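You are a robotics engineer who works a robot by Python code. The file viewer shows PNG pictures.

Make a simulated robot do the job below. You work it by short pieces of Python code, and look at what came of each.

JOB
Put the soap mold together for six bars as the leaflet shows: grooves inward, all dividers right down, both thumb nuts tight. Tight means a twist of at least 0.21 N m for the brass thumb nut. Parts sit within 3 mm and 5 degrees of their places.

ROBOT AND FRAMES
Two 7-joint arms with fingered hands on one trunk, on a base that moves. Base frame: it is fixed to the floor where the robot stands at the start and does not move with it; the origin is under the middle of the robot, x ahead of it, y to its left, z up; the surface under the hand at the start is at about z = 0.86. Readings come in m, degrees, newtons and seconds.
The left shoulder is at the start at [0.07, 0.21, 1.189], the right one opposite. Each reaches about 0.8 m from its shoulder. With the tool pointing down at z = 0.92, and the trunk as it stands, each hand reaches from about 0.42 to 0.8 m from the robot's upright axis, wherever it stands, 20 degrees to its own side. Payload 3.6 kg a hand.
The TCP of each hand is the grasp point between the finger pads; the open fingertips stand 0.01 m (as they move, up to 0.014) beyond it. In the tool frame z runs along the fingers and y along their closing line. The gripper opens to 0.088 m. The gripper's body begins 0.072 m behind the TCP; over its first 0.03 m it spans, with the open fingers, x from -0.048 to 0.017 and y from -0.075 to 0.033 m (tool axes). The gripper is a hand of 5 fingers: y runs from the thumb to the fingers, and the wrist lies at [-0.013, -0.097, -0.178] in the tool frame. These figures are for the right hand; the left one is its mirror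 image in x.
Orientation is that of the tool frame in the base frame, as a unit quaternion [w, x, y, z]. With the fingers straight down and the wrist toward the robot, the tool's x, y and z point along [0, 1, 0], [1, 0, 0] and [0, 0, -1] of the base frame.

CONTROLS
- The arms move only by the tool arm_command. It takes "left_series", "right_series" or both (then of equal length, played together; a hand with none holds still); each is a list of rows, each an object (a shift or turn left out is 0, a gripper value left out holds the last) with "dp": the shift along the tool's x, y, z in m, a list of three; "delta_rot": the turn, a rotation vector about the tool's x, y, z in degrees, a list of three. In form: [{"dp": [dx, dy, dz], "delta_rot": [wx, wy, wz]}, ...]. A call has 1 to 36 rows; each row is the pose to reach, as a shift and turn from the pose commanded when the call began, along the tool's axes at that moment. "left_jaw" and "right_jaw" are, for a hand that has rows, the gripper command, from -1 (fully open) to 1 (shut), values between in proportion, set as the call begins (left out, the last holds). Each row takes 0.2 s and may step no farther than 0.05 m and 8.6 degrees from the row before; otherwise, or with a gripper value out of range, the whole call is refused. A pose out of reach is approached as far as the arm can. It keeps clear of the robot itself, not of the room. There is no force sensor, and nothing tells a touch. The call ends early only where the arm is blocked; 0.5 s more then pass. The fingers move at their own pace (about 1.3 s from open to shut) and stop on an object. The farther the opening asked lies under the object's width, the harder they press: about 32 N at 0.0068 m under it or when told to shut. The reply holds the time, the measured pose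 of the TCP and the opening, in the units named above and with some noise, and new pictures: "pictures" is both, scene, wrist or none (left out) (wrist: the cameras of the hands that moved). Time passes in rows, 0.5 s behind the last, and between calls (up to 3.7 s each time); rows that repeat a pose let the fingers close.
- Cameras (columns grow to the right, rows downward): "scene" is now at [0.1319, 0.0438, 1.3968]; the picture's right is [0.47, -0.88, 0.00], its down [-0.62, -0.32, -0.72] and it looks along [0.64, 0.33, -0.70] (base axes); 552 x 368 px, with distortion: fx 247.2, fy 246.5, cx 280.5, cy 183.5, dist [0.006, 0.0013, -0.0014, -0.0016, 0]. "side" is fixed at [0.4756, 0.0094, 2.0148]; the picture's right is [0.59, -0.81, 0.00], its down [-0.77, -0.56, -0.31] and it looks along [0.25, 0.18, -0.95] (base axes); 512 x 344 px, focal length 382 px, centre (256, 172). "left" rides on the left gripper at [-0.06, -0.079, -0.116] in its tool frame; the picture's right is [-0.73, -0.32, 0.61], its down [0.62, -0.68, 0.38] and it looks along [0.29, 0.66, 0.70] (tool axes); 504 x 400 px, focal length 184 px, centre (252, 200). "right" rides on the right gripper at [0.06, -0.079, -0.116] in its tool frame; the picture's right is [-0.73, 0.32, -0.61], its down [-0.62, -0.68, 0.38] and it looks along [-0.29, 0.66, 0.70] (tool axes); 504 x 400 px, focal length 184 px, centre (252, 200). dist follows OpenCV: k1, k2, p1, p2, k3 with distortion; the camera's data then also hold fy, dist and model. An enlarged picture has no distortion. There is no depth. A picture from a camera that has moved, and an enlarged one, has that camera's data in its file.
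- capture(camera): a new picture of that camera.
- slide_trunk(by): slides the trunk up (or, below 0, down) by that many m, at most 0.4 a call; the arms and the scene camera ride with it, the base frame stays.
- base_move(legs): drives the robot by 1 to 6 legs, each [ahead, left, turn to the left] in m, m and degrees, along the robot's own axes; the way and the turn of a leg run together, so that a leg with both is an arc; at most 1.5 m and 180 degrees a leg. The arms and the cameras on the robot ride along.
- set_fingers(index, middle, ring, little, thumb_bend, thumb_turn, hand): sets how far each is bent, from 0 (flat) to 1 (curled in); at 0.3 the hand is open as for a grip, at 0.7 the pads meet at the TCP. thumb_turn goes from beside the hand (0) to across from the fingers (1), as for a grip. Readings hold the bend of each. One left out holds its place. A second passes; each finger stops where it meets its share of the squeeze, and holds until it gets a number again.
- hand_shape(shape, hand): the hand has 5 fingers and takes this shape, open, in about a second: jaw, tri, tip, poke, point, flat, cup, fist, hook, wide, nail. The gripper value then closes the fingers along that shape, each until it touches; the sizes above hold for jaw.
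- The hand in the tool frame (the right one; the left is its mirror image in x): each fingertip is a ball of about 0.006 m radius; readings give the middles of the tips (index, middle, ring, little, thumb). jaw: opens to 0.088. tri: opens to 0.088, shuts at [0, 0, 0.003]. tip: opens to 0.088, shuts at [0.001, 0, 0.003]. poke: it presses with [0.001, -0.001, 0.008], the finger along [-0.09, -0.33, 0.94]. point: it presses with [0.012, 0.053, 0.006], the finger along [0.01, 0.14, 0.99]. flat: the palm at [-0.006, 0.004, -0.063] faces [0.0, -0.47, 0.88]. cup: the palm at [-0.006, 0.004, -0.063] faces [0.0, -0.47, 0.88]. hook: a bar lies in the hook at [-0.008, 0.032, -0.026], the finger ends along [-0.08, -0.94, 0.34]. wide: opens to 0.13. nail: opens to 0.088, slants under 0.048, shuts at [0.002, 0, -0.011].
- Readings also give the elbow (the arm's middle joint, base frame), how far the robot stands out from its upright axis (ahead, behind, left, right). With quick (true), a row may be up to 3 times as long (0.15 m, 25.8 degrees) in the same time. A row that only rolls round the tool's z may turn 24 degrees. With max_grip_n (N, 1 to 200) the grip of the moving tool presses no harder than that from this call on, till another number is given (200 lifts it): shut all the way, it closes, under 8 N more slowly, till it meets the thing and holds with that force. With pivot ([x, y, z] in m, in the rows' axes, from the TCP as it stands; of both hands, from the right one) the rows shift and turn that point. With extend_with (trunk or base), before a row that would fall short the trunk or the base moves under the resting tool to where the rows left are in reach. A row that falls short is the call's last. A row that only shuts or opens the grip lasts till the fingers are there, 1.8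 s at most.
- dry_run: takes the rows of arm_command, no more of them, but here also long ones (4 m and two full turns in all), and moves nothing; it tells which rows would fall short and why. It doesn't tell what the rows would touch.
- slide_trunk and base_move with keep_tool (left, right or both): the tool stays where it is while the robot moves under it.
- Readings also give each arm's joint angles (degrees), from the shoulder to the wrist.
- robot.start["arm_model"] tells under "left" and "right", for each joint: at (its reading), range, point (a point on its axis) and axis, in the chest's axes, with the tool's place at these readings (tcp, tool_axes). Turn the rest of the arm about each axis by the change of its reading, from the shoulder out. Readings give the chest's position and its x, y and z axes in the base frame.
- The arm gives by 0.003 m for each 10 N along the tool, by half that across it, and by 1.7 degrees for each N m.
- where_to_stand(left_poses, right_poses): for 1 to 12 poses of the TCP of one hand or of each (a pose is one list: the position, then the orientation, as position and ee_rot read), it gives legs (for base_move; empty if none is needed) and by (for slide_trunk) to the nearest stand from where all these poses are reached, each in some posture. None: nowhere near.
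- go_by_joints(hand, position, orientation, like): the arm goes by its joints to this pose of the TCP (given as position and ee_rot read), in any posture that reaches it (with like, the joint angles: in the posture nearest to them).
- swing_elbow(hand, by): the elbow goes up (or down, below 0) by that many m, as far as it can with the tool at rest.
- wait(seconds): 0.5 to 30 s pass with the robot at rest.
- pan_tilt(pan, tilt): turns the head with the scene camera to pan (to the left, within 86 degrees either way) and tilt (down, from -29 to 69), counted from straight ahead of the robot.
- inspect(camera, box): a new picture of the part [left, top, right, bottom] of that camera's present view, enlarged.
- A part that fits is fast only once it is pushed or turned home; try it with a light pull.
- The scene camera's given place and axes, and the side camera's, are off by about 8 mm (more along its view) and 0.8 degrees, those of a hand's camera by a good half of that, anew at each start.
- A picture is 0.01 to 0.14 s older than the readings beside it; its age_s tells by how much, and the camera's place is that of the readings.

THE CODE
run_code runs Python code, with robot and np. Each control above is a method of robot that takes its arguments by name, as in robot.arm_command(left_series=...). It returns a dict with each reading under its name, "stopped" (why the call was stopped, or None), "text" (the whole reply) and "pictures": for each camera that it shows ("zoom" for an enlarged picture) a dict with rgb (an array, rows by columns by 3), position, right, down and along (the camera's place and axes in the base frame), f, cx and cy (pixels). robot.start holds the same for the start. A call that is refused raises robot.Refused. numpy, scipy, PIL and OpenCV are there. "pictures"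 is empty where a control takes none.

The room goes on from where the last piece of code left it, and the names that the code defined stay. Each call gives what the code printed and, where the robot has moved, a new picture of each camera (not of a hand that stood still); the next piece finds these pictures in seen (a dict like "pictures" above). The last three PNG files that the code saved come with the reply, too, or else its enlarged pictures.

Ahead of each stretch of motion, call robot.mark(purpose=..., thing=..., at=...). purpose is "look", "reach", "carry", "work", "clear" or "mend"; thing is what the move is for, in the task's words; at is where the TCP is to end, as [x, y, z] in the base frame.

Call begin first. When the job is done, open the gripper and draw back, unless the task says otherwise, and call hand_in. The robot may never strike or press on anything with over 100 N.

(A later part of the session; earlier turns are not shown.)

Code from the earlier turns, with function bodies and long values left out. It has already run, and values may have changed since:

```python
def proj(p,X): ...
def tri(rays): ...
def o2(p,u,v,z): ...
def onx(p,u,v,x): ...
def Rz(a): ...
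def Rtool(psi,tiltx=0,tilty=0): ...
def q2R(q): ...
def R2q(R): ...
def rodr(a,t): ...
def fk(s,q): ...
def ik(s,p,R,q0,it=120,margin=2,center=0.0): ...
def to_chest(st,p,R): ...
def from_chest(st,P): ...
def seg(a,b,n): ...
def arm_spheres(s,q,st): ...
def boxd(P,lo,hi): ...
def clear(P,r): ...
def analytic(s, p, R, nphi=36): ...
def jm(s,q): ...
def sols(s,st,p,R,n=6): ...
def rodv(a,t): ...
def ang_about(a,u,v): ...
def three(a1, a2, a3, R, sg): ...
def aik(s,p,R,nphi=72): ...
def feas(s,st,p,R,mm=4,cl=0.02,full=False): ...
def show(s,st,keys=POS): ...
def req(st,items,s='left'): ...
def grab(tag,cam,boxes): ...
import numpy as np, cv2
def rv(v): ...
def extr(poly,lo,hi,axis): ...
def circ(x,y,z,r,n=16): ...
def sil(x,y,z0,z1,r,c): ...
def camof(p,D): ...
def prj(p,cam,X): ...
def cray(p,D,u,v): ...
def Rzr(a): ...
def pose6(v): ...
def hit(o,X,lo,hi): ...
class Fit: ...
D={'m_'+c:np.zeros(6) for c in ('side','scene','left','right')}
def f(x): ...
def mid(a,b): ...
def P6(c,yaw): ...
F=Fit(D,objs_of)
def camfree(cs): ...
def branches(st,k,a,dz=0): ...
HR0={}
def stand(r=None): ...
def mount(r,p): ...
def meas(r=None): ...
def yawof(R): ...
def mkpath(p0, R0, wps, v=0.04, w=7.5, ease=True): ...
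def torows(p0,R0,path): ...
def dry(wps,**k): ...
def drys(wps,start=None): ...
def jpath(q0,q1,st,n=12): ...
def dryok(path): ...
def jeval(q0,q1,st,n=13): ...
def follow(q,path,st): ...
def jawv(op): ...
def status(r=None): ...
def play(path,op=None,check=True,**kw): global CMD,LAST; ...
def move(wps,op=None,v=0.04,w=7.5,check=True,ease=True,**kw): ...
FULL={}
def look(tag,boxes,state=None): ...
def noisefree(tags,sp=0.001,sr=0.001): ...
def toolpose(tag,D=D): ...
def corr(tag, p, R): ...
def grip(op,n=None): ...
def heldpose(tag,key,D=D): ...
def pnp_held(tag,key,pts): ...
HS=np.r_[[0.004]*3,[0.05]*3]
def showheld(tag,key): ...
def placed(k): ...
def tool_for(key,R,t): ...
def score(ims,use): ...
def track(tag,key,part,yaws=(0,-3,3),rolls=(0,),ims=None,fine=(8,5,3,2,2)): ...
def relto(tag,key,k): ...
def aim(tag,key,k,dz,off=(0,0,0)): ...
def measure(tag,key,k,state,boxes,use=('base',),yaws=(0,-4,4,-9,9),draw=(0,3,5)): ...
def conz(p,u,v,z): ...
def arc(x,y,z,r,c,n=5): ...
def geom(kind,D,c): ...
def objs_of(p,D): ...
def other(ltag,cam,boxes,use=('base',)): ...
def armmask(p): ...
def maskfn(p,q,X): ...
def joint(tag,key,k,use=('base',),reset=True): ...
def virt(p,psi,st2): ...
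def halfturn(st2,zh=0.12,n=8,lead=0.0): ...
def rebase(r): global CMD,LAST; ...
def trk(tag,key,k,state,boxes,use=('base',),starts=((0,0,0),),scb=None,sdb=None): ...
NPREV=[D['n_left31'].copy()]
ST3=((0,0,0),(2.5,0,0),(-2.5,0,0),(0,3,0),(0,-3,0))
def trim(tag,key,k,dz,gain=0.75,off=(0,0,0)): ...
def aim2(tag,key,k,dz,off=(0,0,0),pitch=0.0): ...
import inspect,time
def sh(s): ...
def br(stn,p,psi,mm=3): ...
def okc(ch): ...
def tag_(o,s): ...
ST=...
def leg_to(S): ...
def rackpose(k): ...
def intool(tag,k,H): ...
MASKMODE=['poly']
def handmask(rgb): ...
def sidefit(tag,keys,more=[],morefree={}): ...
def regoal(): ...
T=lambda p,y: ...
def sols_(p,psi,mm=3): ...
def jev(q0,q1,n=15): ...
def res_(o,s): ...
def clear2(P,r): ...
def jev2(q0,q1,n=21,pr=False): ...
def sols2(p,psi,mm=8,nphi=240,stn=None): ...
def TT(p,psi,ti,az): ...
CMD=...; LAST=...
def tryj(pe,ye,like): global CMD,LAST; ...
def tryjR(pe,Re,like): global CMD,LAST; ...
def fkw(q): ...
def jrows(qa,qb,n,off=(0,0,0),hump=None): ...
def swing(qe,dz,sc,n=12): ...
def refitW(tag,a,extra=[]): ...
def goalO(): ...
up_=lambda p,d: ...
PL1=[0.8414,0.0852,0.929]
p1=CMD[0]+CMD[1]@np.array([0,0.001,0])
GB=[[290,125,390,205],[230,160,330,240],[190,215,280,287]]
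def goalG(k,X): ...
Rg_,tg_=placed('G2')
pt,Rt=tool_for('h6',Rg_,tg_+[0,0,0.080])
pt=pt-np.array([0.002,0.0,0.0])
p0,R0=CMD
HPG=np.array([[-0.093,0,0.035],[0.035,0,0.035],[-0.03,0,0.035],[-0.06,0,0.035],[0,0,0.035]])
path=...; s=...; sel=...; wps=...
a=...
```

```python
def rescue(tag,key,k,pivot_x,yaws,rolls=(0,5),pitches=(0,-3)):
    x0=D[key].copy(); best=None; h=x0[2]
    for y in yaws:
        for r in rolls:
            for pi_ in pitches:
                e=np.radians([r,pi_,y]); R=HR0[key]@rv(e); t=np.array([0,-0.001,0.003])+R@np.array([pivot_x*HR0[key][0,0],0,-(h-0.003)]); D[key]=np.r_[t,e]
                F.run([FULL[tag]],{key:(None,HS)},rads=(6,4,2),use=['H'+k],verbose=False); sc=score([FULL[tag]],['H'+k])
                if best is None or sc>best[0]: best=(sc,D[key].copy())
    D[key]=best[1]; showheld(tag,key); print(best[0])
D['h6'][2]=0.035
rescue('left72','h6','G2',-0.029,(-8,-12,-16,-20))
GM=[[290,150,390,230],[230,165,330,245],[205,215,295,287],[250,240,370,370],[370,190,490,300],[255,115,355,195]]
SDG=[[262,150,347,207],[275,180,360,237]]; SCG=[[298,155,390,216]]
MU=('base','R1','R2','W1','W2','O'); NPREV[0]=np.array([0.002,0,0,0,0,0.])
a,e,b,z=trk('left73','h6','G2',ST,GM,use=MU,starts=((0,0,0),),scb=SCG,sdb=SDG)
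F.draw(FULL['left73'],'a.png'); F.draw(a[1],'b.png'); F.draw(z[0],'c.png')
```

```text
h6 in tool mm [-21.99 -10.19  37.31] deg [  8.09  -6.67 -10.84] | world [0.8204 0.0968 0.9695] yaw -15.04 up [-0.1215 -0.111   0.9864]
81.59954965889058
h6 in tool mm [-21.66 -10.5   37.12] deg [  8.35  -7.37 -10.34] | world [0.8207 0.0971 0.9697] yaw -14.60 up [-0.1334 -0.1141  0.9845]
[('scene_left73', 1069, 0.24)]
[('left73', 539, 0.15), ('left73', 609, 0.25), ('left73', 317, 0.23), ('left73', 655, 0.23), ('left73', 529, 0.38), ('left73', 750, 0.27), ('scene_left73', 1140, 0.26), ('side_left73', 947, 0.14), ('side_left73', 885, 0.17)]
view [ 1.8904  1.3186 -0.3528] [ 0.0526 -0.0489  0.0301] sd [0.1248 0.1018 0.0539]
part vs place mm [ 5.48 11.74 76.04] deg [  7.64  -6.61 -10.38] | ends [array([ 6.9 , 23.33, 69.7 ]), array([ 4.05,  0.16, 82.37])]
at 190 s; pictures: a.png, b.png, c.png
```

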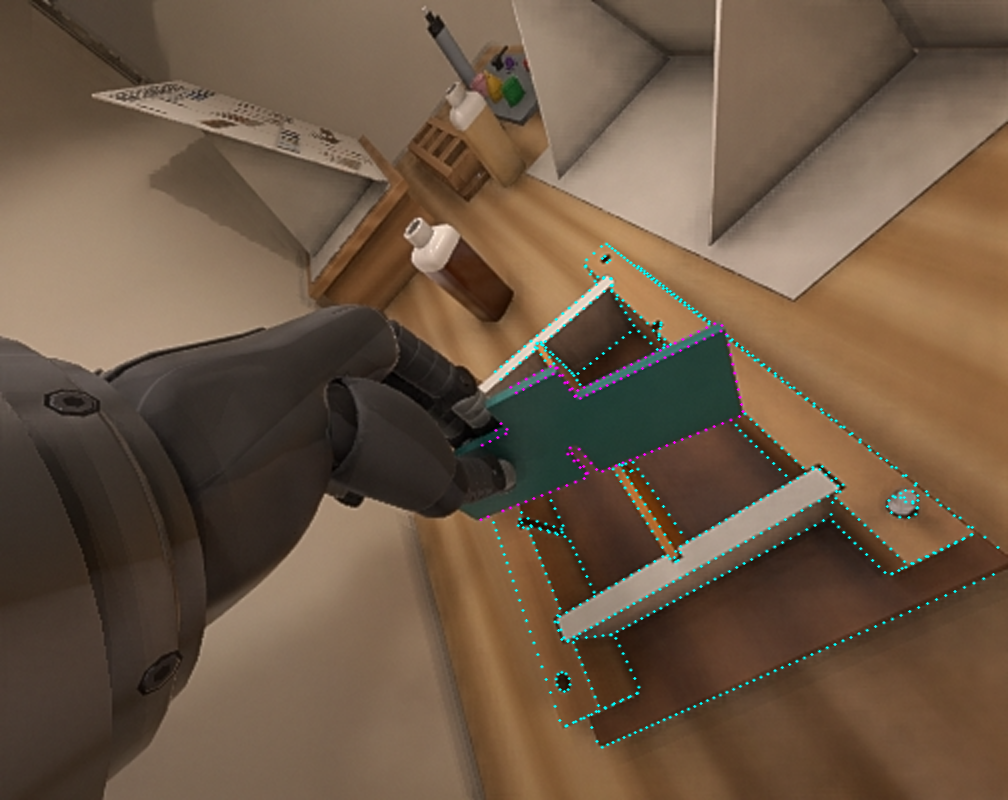

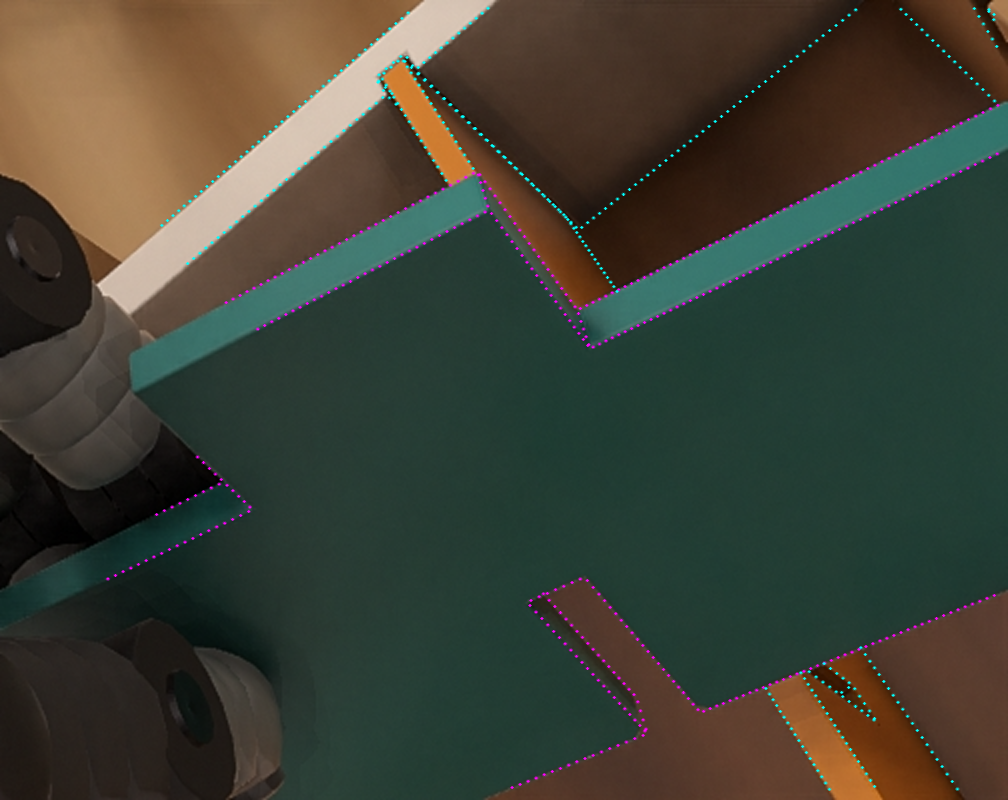

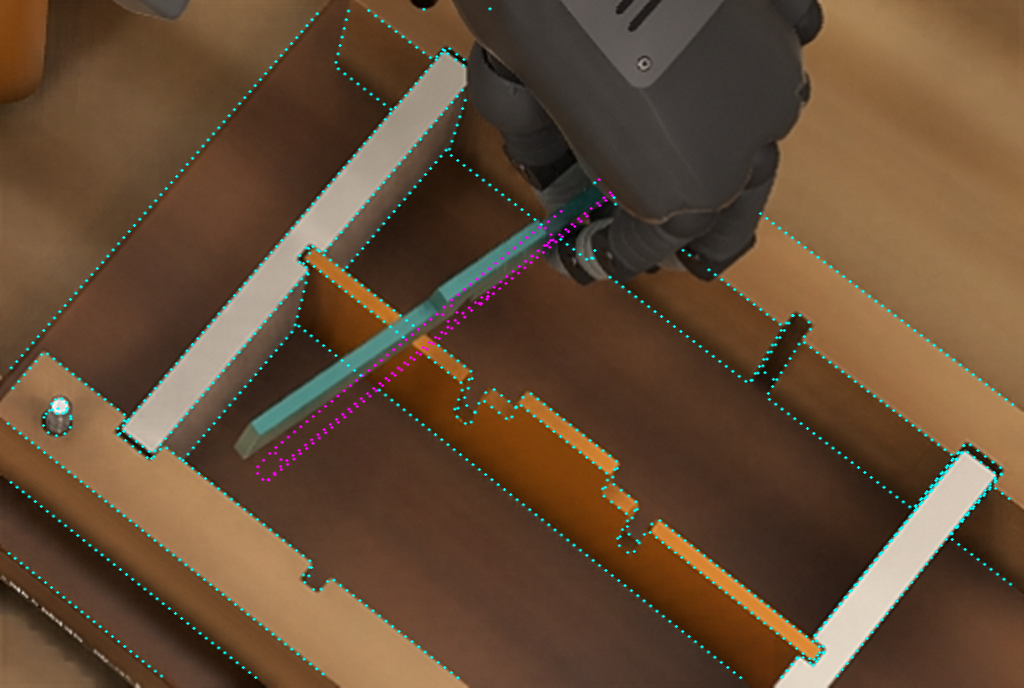

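```python
for i in range(3):
    r=robot.capture(camera='left'); print(r['text'][:200].replace('\n',' | '))
    a=look('left74',[],{**ST,'G2':'h6'}); D['n_left74']=NPREV[0].copy(); F.run([FULL['left74']],{'h6':(None,HS)},rads=(8,6,4,2),use=['HG2'],verbose=False); showheld('left74','h6'); time.sleep(0.5)
a,e,b,z=trk('left74','h6','G2',ST,GM,use=MU,starts=((0,0,0),(0,-3,0),(0,3,0)),scb=SCG,sdb=SDG)
F.draw(a[0],'a.png'); F.draw(b[0],'b.png'); F.draw(z[0],'c.png')
```

```text
taken
h6 in tool mm [-21.63 -10.3   37.2 ] deg [  8.2   -7.37 -10.37] | world [0.8202 0.0986 0.9682] yaw -14.64 up [-0.1335 -0.111   0.9848]
taken
h6 in tool mm [-21.63 -10.29  37.22] deg [  8.2   -7.36 -10.38] | world [0.8202 0.0985 0.9682] yaw -14.65 up [-0.1333 -0.1109  0.9848]
taken
h6 in tool mm [-21.63 -10.29  37.21] deg [  8.2   -7.37 -10.37] | world [0.8202 0.0985 0.9682] yaw -14.64 up [-0.1334 -0.111   0.9848]
h6 in tool mm [-21.66 -10.5   37.11] deg [  8.34  -7.37 -10.34] | world [0.8207 0.0971 0.9697] yaw -14.60 up [-0.1334 -0.1141  0.9845]
[('scene_left74', 1073, 0.24)]
[('left74', 539, 0.15), ('left74', 609, 0.24), ('left74', 318, 0.22), ('left74', 657, 0.23), ('left74', 531, 0.39), ('left74', 752, 0.26), ('scene_left74', 1139, 0.26), ('side_left74', 948, 0.14), ('side_left74', 886, 0.17)]
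view [ 1.9046  1.327  -0.3593] [ 0.0551 -0.0528  0.0302] sd [0.1248 0.1018 0.0538]
part vs place mm [ 5.47 11.75 76.04] deg [  7.64  -6.62 -10.38] | ends [array([ 6.9 , 23.33, 69.7 ]), array([ 4.05,  0.16, 82.38])]
at 190 s; pictures: a.png, b.png, c.png
```

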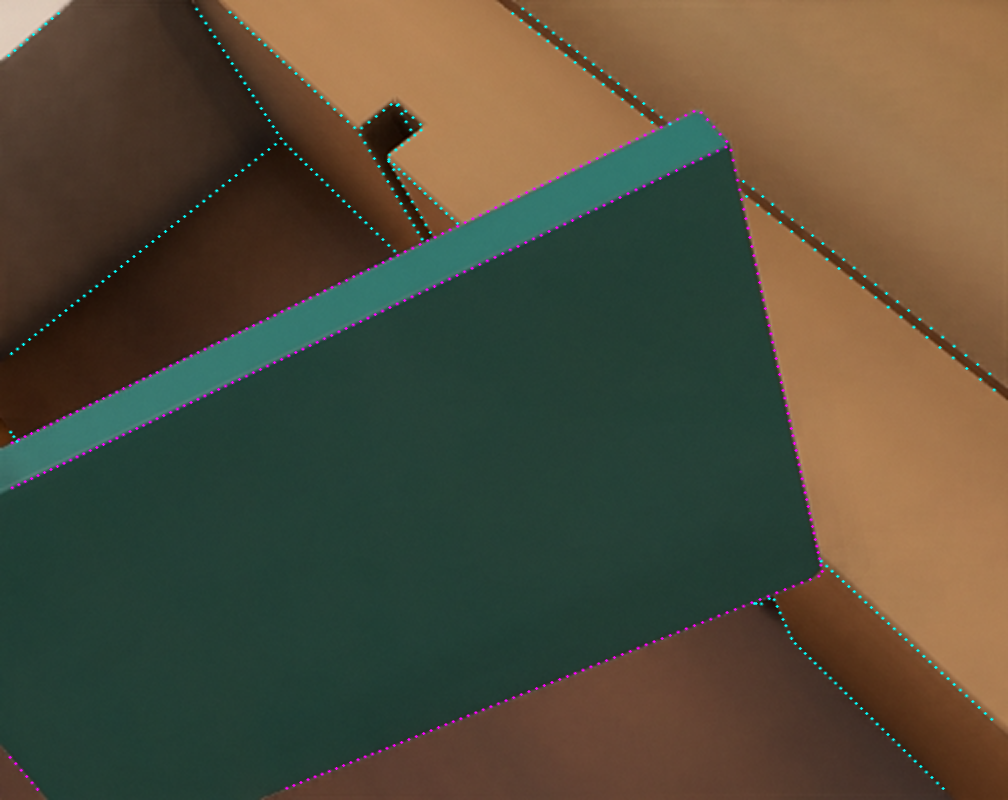

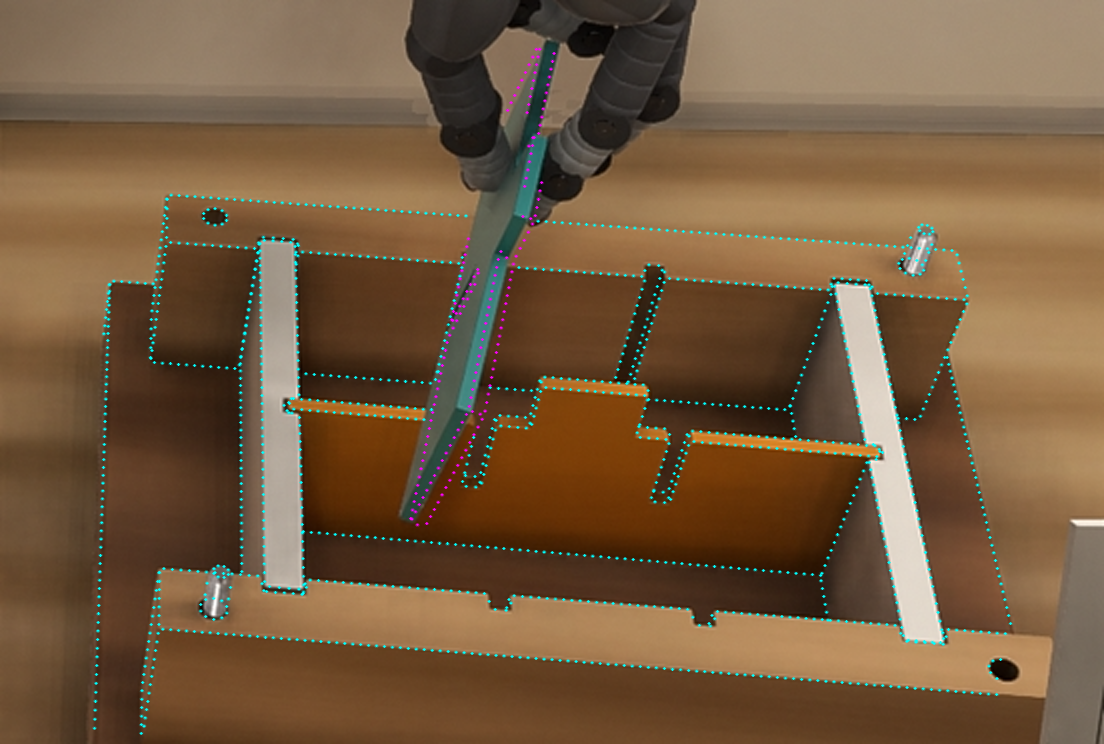

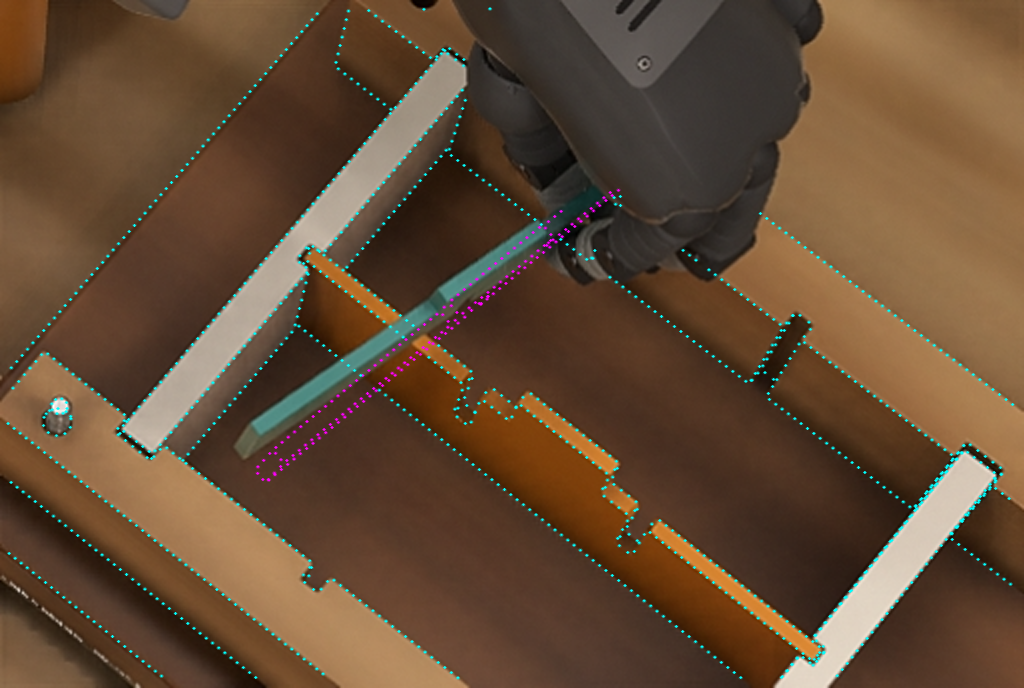

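```python
for c in ('left','side','scene'):
    p=robot.capture(camera=c)['pictures'][c]; print(c,{k:v for k,v in p.items() if k in('age_s',)})
print(LAST['left_bend'],LAST['left_fingertips'])
x0=D['h6'].copy()
for nm,ims in (('side+scene',z+b),):
    D['h6']=x0.copy(); D['h6'][5]-=np.radians(3); D['h6'][1]-=0.0015
    F.run(ims,{'h6':(D['h6'].copy(),np.r_[0.001,0.003,0.001,0.04,0.02,0.08])},use=['HG2'],rads=(14,10,6,3,2)); showheld('left74','h6'); relto('left74','h6','G2')
xs=D['h6'].copy(); F.draw(b[0],'b.png'); F.draw(z[0],'c.png')
```

```text
left {'age_s': 0.019}
side {'age_s': 0.094}
scene {'age_s': 0.04}
[0.71, 0.7, 1.0, 1.0, 0.69, 1.0] [[-0.0067, 0.0025, 0.0031], [0.0082, 0.0047, 0.0031], [0.0212, -0.0038, -0.0555], [0.0309, -0.0049, -0.0598], [0.0036, -0.0065, 0.0015]]
[('side_left74', 136, 0.21), ('side_left74', 42, 0.07), ('scene_left74', 76, 1.02)]
h6 in tool mm [-21.77 -12.6   37.03] deg [  7.86  -6.74 -15.13] | world [0.8202 0.1008 0.9684] yaw -19.36 up [-0.1267 -0.1003  0.9869]
part vs place mm [ 5.37 13.85 76.1 ] deg [  7.12  -6.02 -15.17] | ends [array([ 7.87, 30.4 , 70.7 ]), array([ 2.87, -2.71, 81.5 ])]
at 190 s; pictures: b.png, c.png
```

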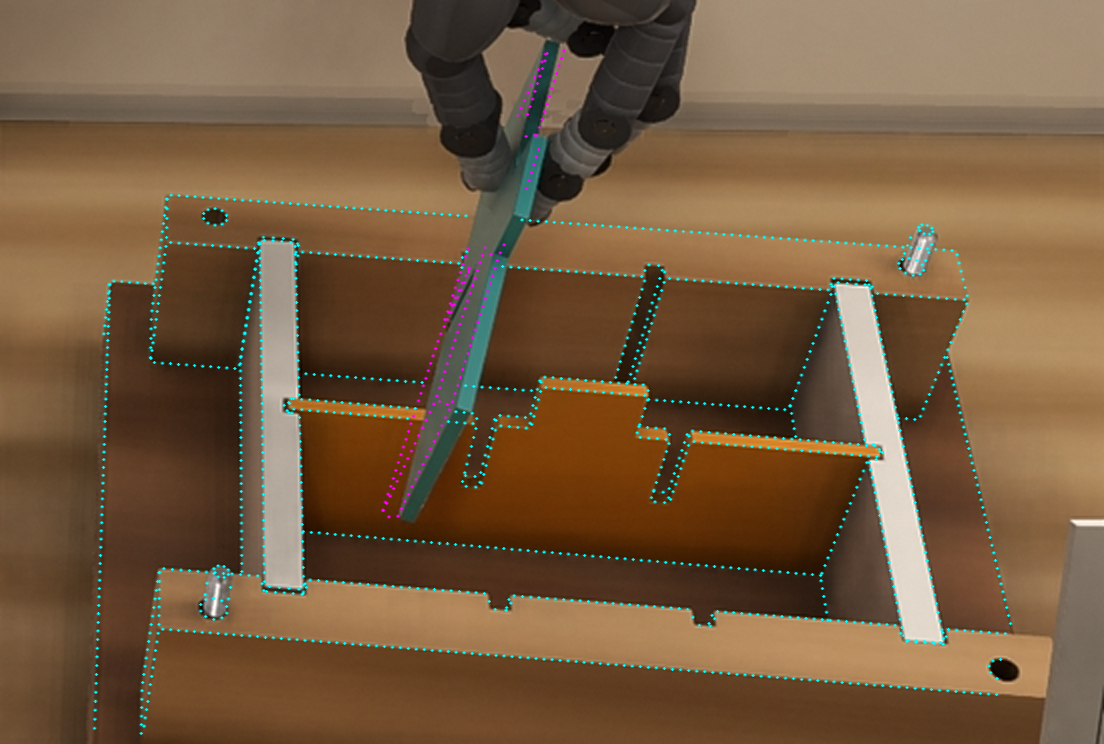

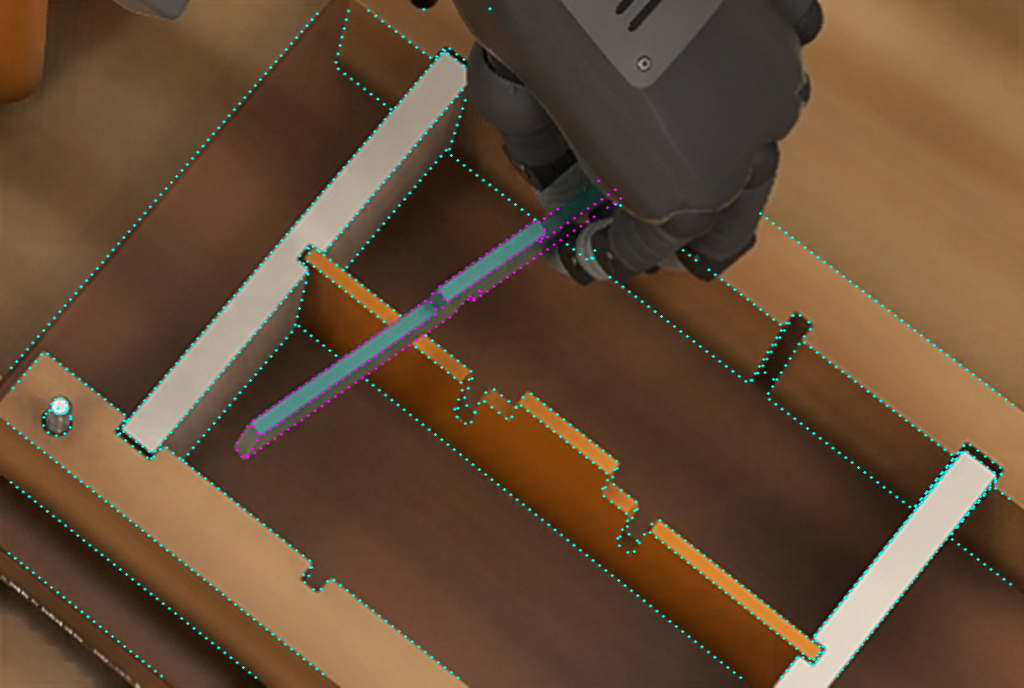

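```python
robot.mark(purpose='mend',thing='green cross divider',at=CMD[0].tolist())
LAST=robot.set_fingers(index=0.70,middle=0.70,thumb_bend=0.78,hand='left'); status(); print(LAST['left_bend'],LAST['left_fingertips'])
a=look('left75',[],{**ST,'G2':'h6'}); D['n_left75']=NPREV[0].copy(); D['h6'][2]=0.035
rescue('left75','h6','G2',-0.029,(10,5,0,-5,-10,-15),rolls=(0,7),pitches=(-3,-7,-12))
a,e,b,z=trk('left75','h6','G2',ST,GM,use=MU,starts=((0,0,0),),scb=SCG,sdb=SDG)
F.draw(a[0],'a.png'); F.draw(b[0],'b.png'); F.draw(z[0],'c.png')
```

```text
t 190.5 stopped: None | tcp [0.8432 0.0852 1.0067] yaw -93.78 | err mm [2.  0.6 0.1] deg [-0.12 -0.05  0.47] | open 0.0001 | q [31.4, 59.9, -22.3, 63.8, 91.2, -64.8, -52.5] chest [0.1528, 0.3011, 1.3252]
[0.66, 0.65, 1.0, 1.0, 0.71, 1.0] [[-0.0085, 0.007, 0.0037], [0.0101, 0.0119, 0.0041], [0.0212, -0.0038, -0.0555], [0.0309, -0.0049, -0.0598], [0.0005, -0.0031, 0.0008]]
h6 in tool mm [-19.66  -9.93  37.66] deg [ 12.87 -13.37 -10.41] | world [0.8223 0.0979 0.9678] yaw -15.61 up [-0.2473 -0.1732  0.9533]
75.44861676119484
h6 in tool mm [-19.68  -9.94  38.28] deg [ 13.85 -12.7  -11.27] | world [0.8228 0.0962 0.9685] yaw -16.45 up [-0.2396 -0.1902  0.9521]
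[('scene_left75', 1054, 0.25)]
[('left75', 535, 0.22), ('left75', 562, 0.32), ('left75', 270, 0.29), ('left75', 635, 0.24), ('left75', 530, 0.36), ('left75', 739, 0.27), ('scene_left75', 1143, 0.26), ('side_left75', 997, 0.14), ('side_left75', 932, 0.17)]
view [ 1.9896  1.2909 -0.3329] [ 0.0426 -0.0601  0.0298] sd [0.123  0.0993 0.0531]
part vs place mm [ 7.56 11.01 74.81] deg [ 13.19 -12.01 -11.24] | ends [array([10.08, 24.38, 63.48]), array([ 5.03, -2.36, 86.13])]
at 191 s; pictures: scene, side, a.png, b.png, c.png
```

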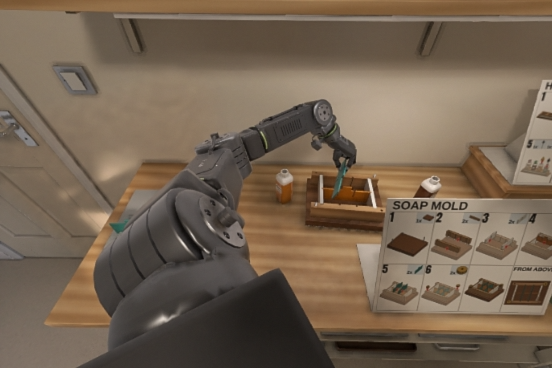

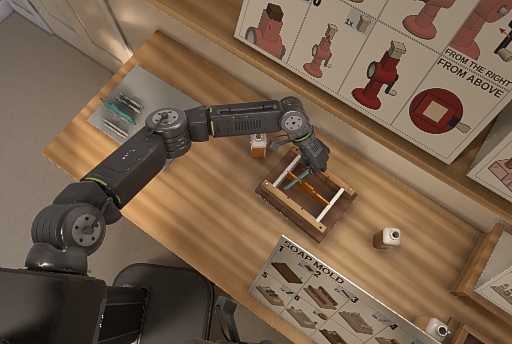

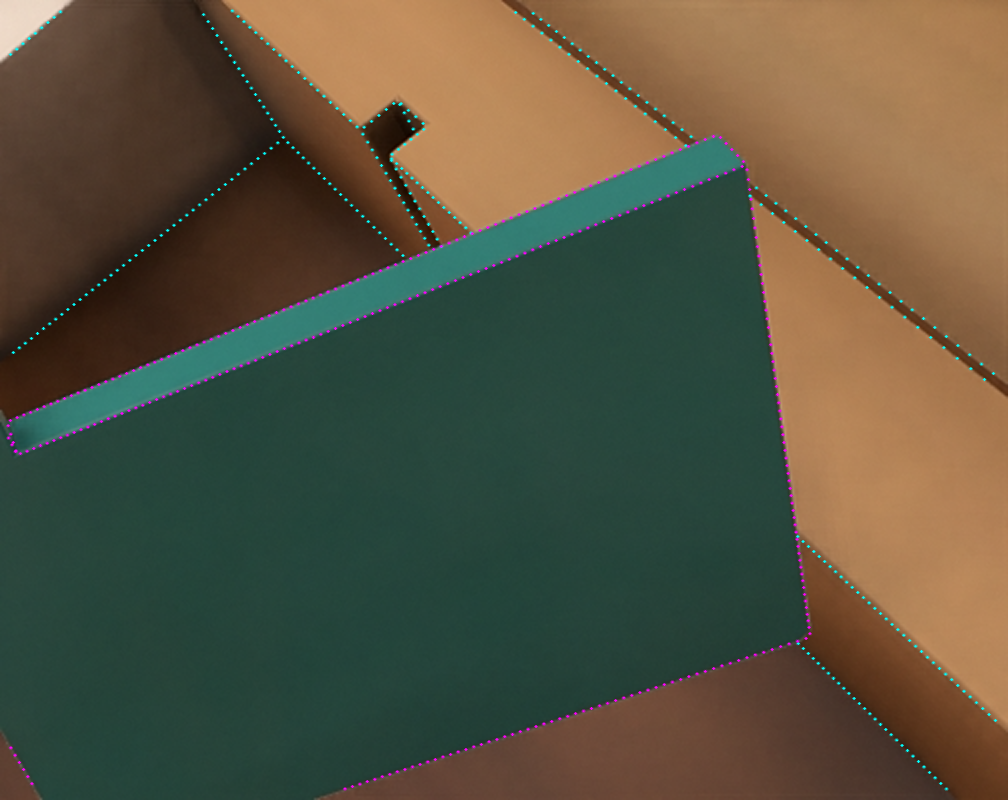

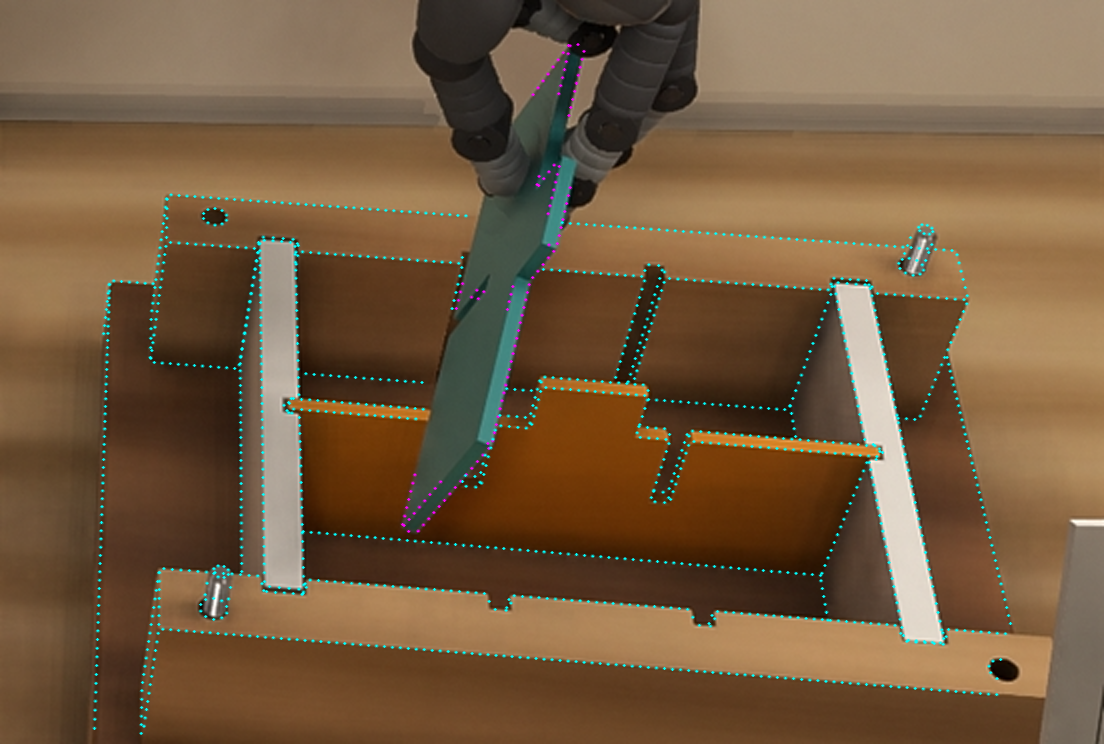

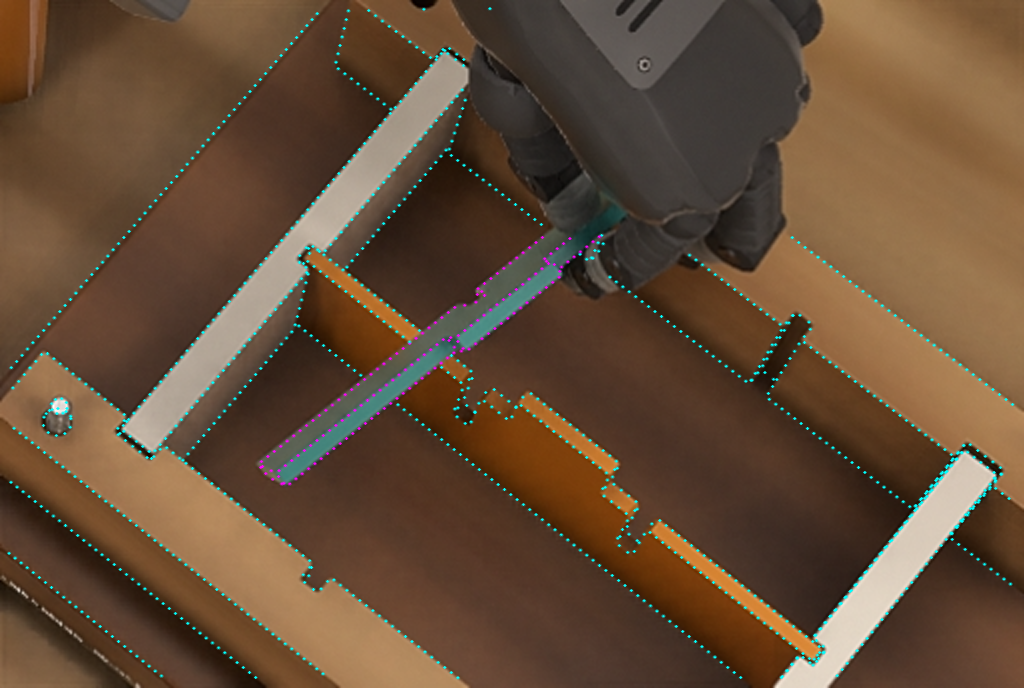

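```python
robot.mark(purpose='carry',thing='green cross divider',at=PL1)
pc,Rc=aim2('left75','h6','G2',0.063); print(pc-CMD[0],yawof(Rc),Rc[:,2])
path=mkpath(*CMD,[(pc,Rc)],v=0.008,w=4); o,s=okc(path+[(pc-[0,0,0.063],Rc)]); print(len(path),s)
if o and play(path):
    print(LAST['left_bend'],LAST['left_fingertips'])
    a,e,b,z=trk('left76','h6','G2',ST,GM,use=MU,starts=ST3+((0,6,0),(0,-6,0),(-6,0,0)),scb=SCG,sdb=SDG)
    F.draw(FULL['left76'],'a.png'); F.draw(b[0],'b.png'); F.draw(z[0],'c.png')
```

```text
[ 0.0008  0.0021 -0.0163] -81.40857716086774 [-0.2095 -0.2421 -0.9473]
7 every row is in reach
t 192.3 stopped: None | tcp [0.844  0.0876 0.9897] yaw -81.25 | err mm [ 2.   0.9 -0.6] deg [-0.1  -0.05  0.17] | open 0.0001 | q [24.7, 56.1, -12.5, 55.4, 104.3, -61.7, -54.6] chest [0.1529, 0.3013, 1.3252]
[0.65, 0.65, 1.0, 1.0, 0.71, 1.0] [[-0.0086, 0.0076, 0.005], [0.0114, 0.0092, 0.0038], [0.0212, -0.0038, -0.0555], [0.0309, -0.0049, -0.0598], [0.0005, -0.0031, 0.0008]]
h6 in tool mm [-19.27  -9.03  38.86] deg [ 13.66 -13.62  -9.33] | world [0.8164 0.0851 0.9557] yaw -1.98 up [-0.0138 -0.0007  0.9999]
[('scene_left76', 1068, 0.24)]
[('left76', 530, 0.2), ('left76', 478, 0.18), ('left76', 259, 0.28), ('left76', 679, 0.28), ('left76', 332, 0.37), ('left76', 459, 0.24), ('scene_left76', 1152, 0.23), ('side_left76', 985, 0.15), ('side_left76', 940, 0.17)]
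view [ 1.0138  0.1135 -0.5562] [ 0.0446 -0.0291  0.0803] sd [0.1401 0.0979 0.0561]
part vs place mm [ 1.68 -1.58 63.25] deg [ 0.01 -0.86  1.77] | ends [array([ 1.71, -3.5 , 62.32]), array([ 1.64,  0.33, 64.19])]
at 192 s; pictures: scene, left, side, a.png, b.png, c.png
```

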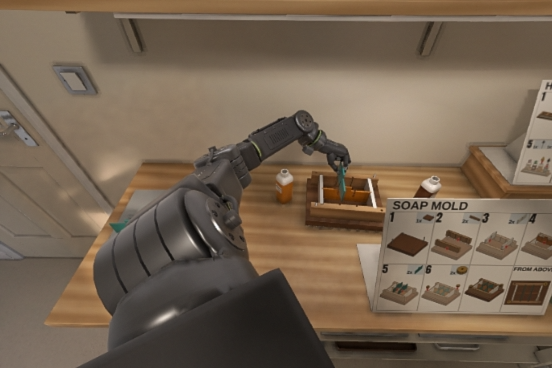

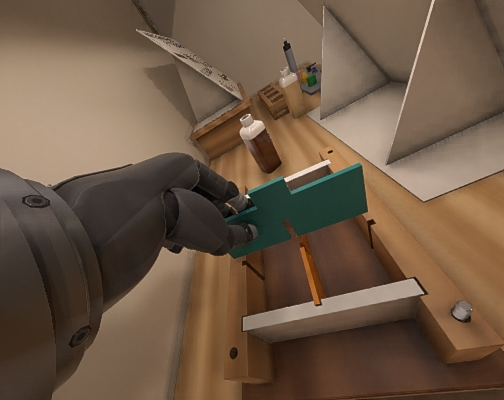

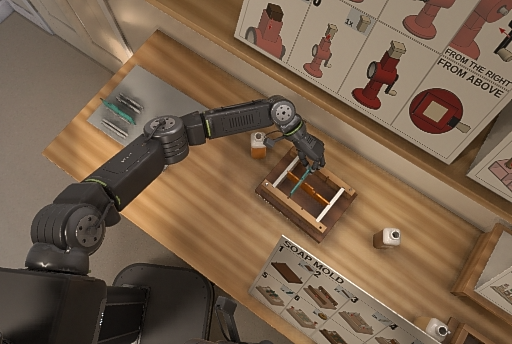

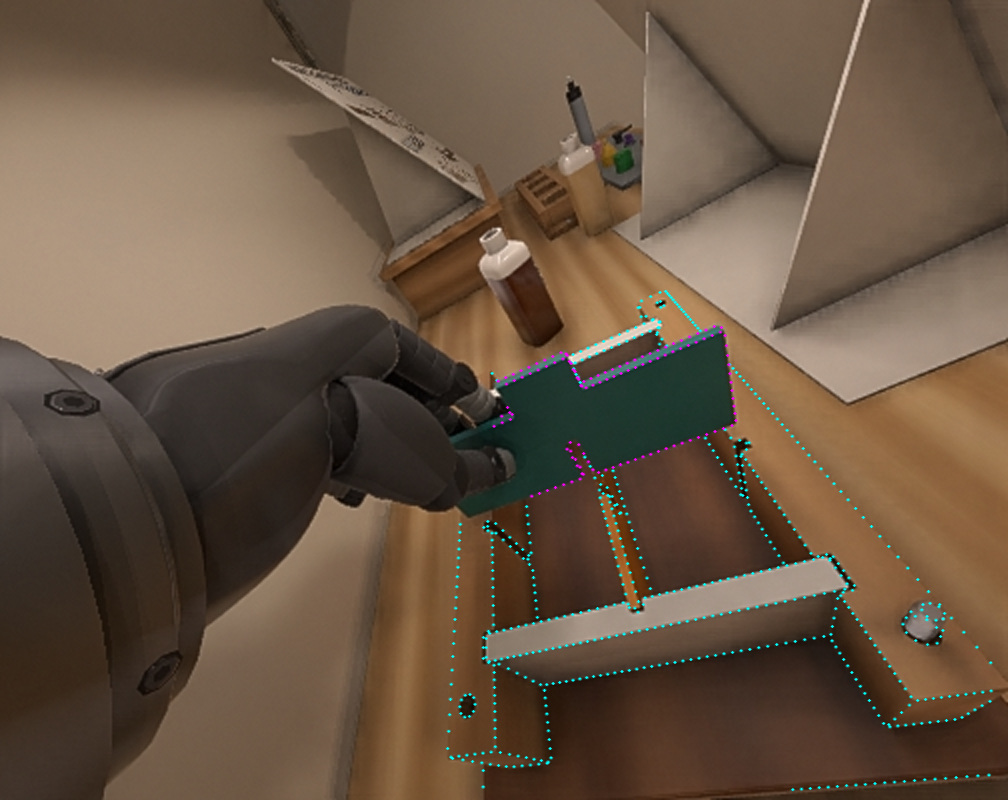

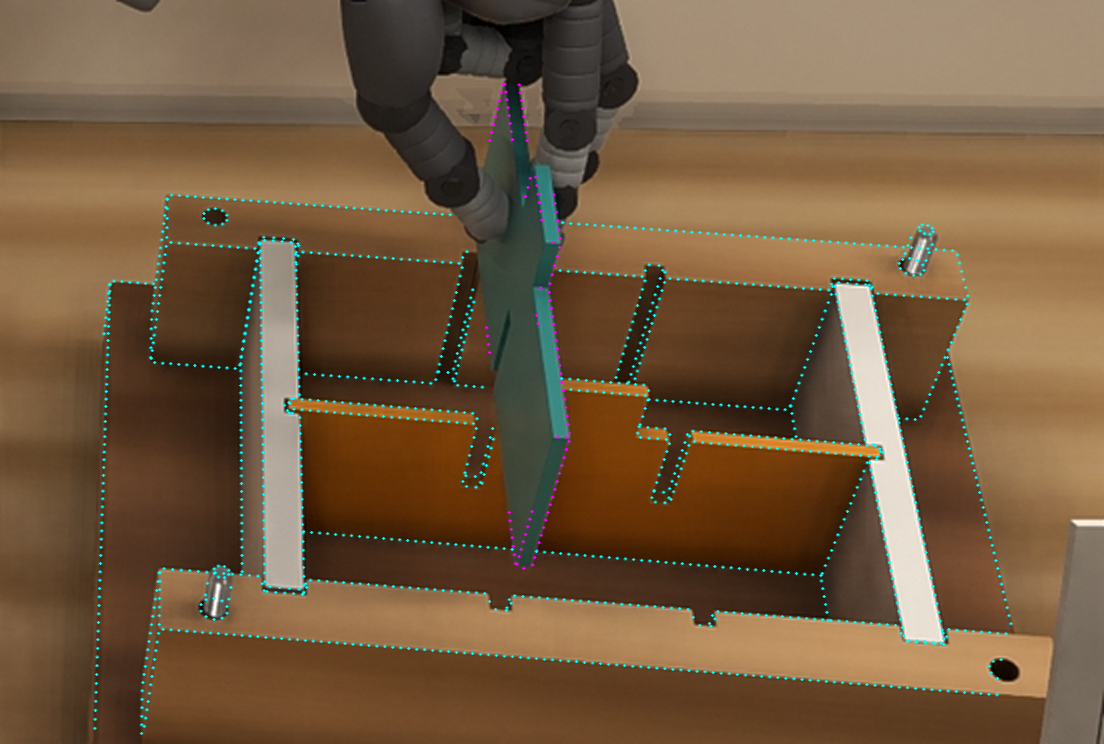

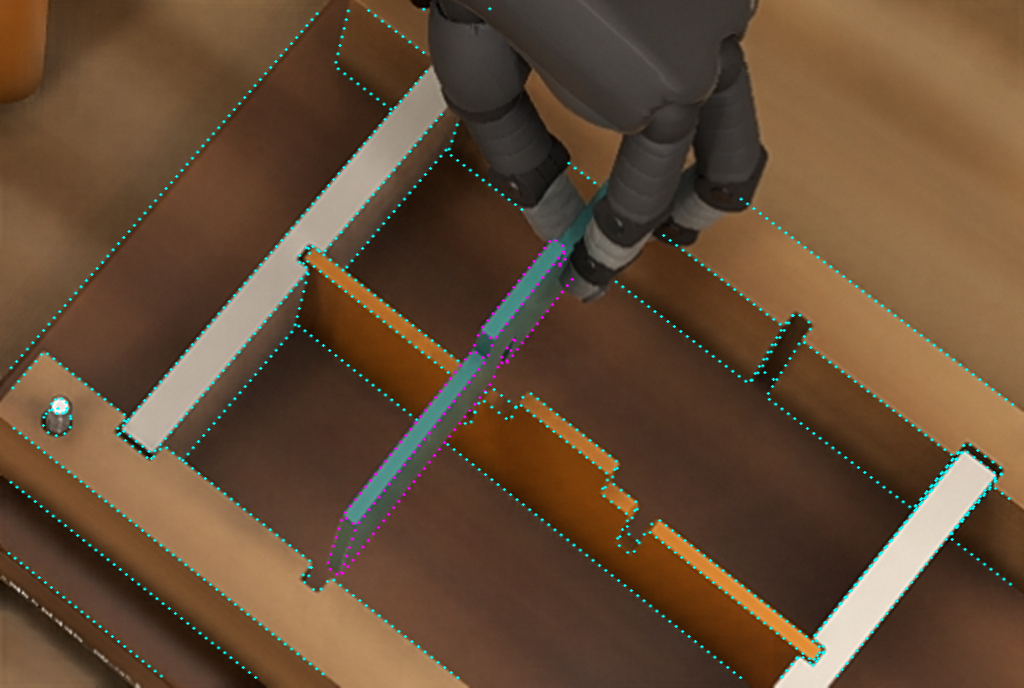

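```python
pc,Rc=aim2('left76','h6','G2',0.0525); print(pc-CMD[0],yawof(Rc))
if move([(pc,Rc)],v=0.005,w=1.2):
    print(LAST['left_bend'],LAST['left_fingertips'])
    GM=[[300,150,400,230],[230,165,330,245],[205,215,295,287],[220,250,350,400],[350,200,504,340],[280,130,360,194]]
    a,e,b,z=trk('left77','h6','G2',ST,GM,use=MU,starts=ST3,scb=SCG,sdb=SDG)
    F.draw(a[0],'a.png'); F.draw(a[2],'b.png'); F.draw(z[0],'c.png')
```

```text
[-0.001   0.0008 -0.0112] -82.99281706423943
t 193.4 stopped: None | tcp [0.8417 0.0866 0.9785] yaw -82.45 | err mm [ 0.7 -0.9 -0.6] deg [-0.22 -0.26  0.59] | open 0.0001 | q [26.9, 54.2, -13.1, 50.9, 104.4, -64.0, -58.4] chest [0.1529, 0.3011, 1.3252]
[0.65, 0.65, 1.0, 1.0, 0.71, 1.0] [[-0.0086, 0.0076, 0.005], [0.0114, 0.0092, 0.0038], [0.0212, -0.0038, -0.0555], [0.0309, -0.0049, -0.0598], [0.0005, -0.0031, 0.0008]]
h6 in tool mm [-19.22  -9.04  38.82] deg [ 13.65 -13.71  -9.3 ] | world [0.814  0.0846 0.9447] yaw -3.53 up [-0.0019  0.0057  1.    ]
[('scene_left77', 1053, 0.24)]
[('left77', 471, 0.18), ('left77', 500, 0.19), ('left77', 270, 0.29), ('left77', 608, 0.34), ('left77', 477, 0.43), ('left77', 512, 0.24), ('scene_left77', 1144, 0.25), ('side_left77', 962, 0.14), ('side_left77', 946, 0.16)]
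view [ 0.846   1.0164 -1.023 ] [-0.1323 -0.0272  0.068 ] sd [0.1335 0.086  0.0491]
part vs place mm [-0.1  -0.86 51.77] deg [-0.21 -0.2   0.31] | ends [array([-0.1 , -1.2 , 51.55]), array([-0.1 , -0.53, 51.99])]
at 193 s; pictures: scene, left, side, a.png, b.png, c.png
```

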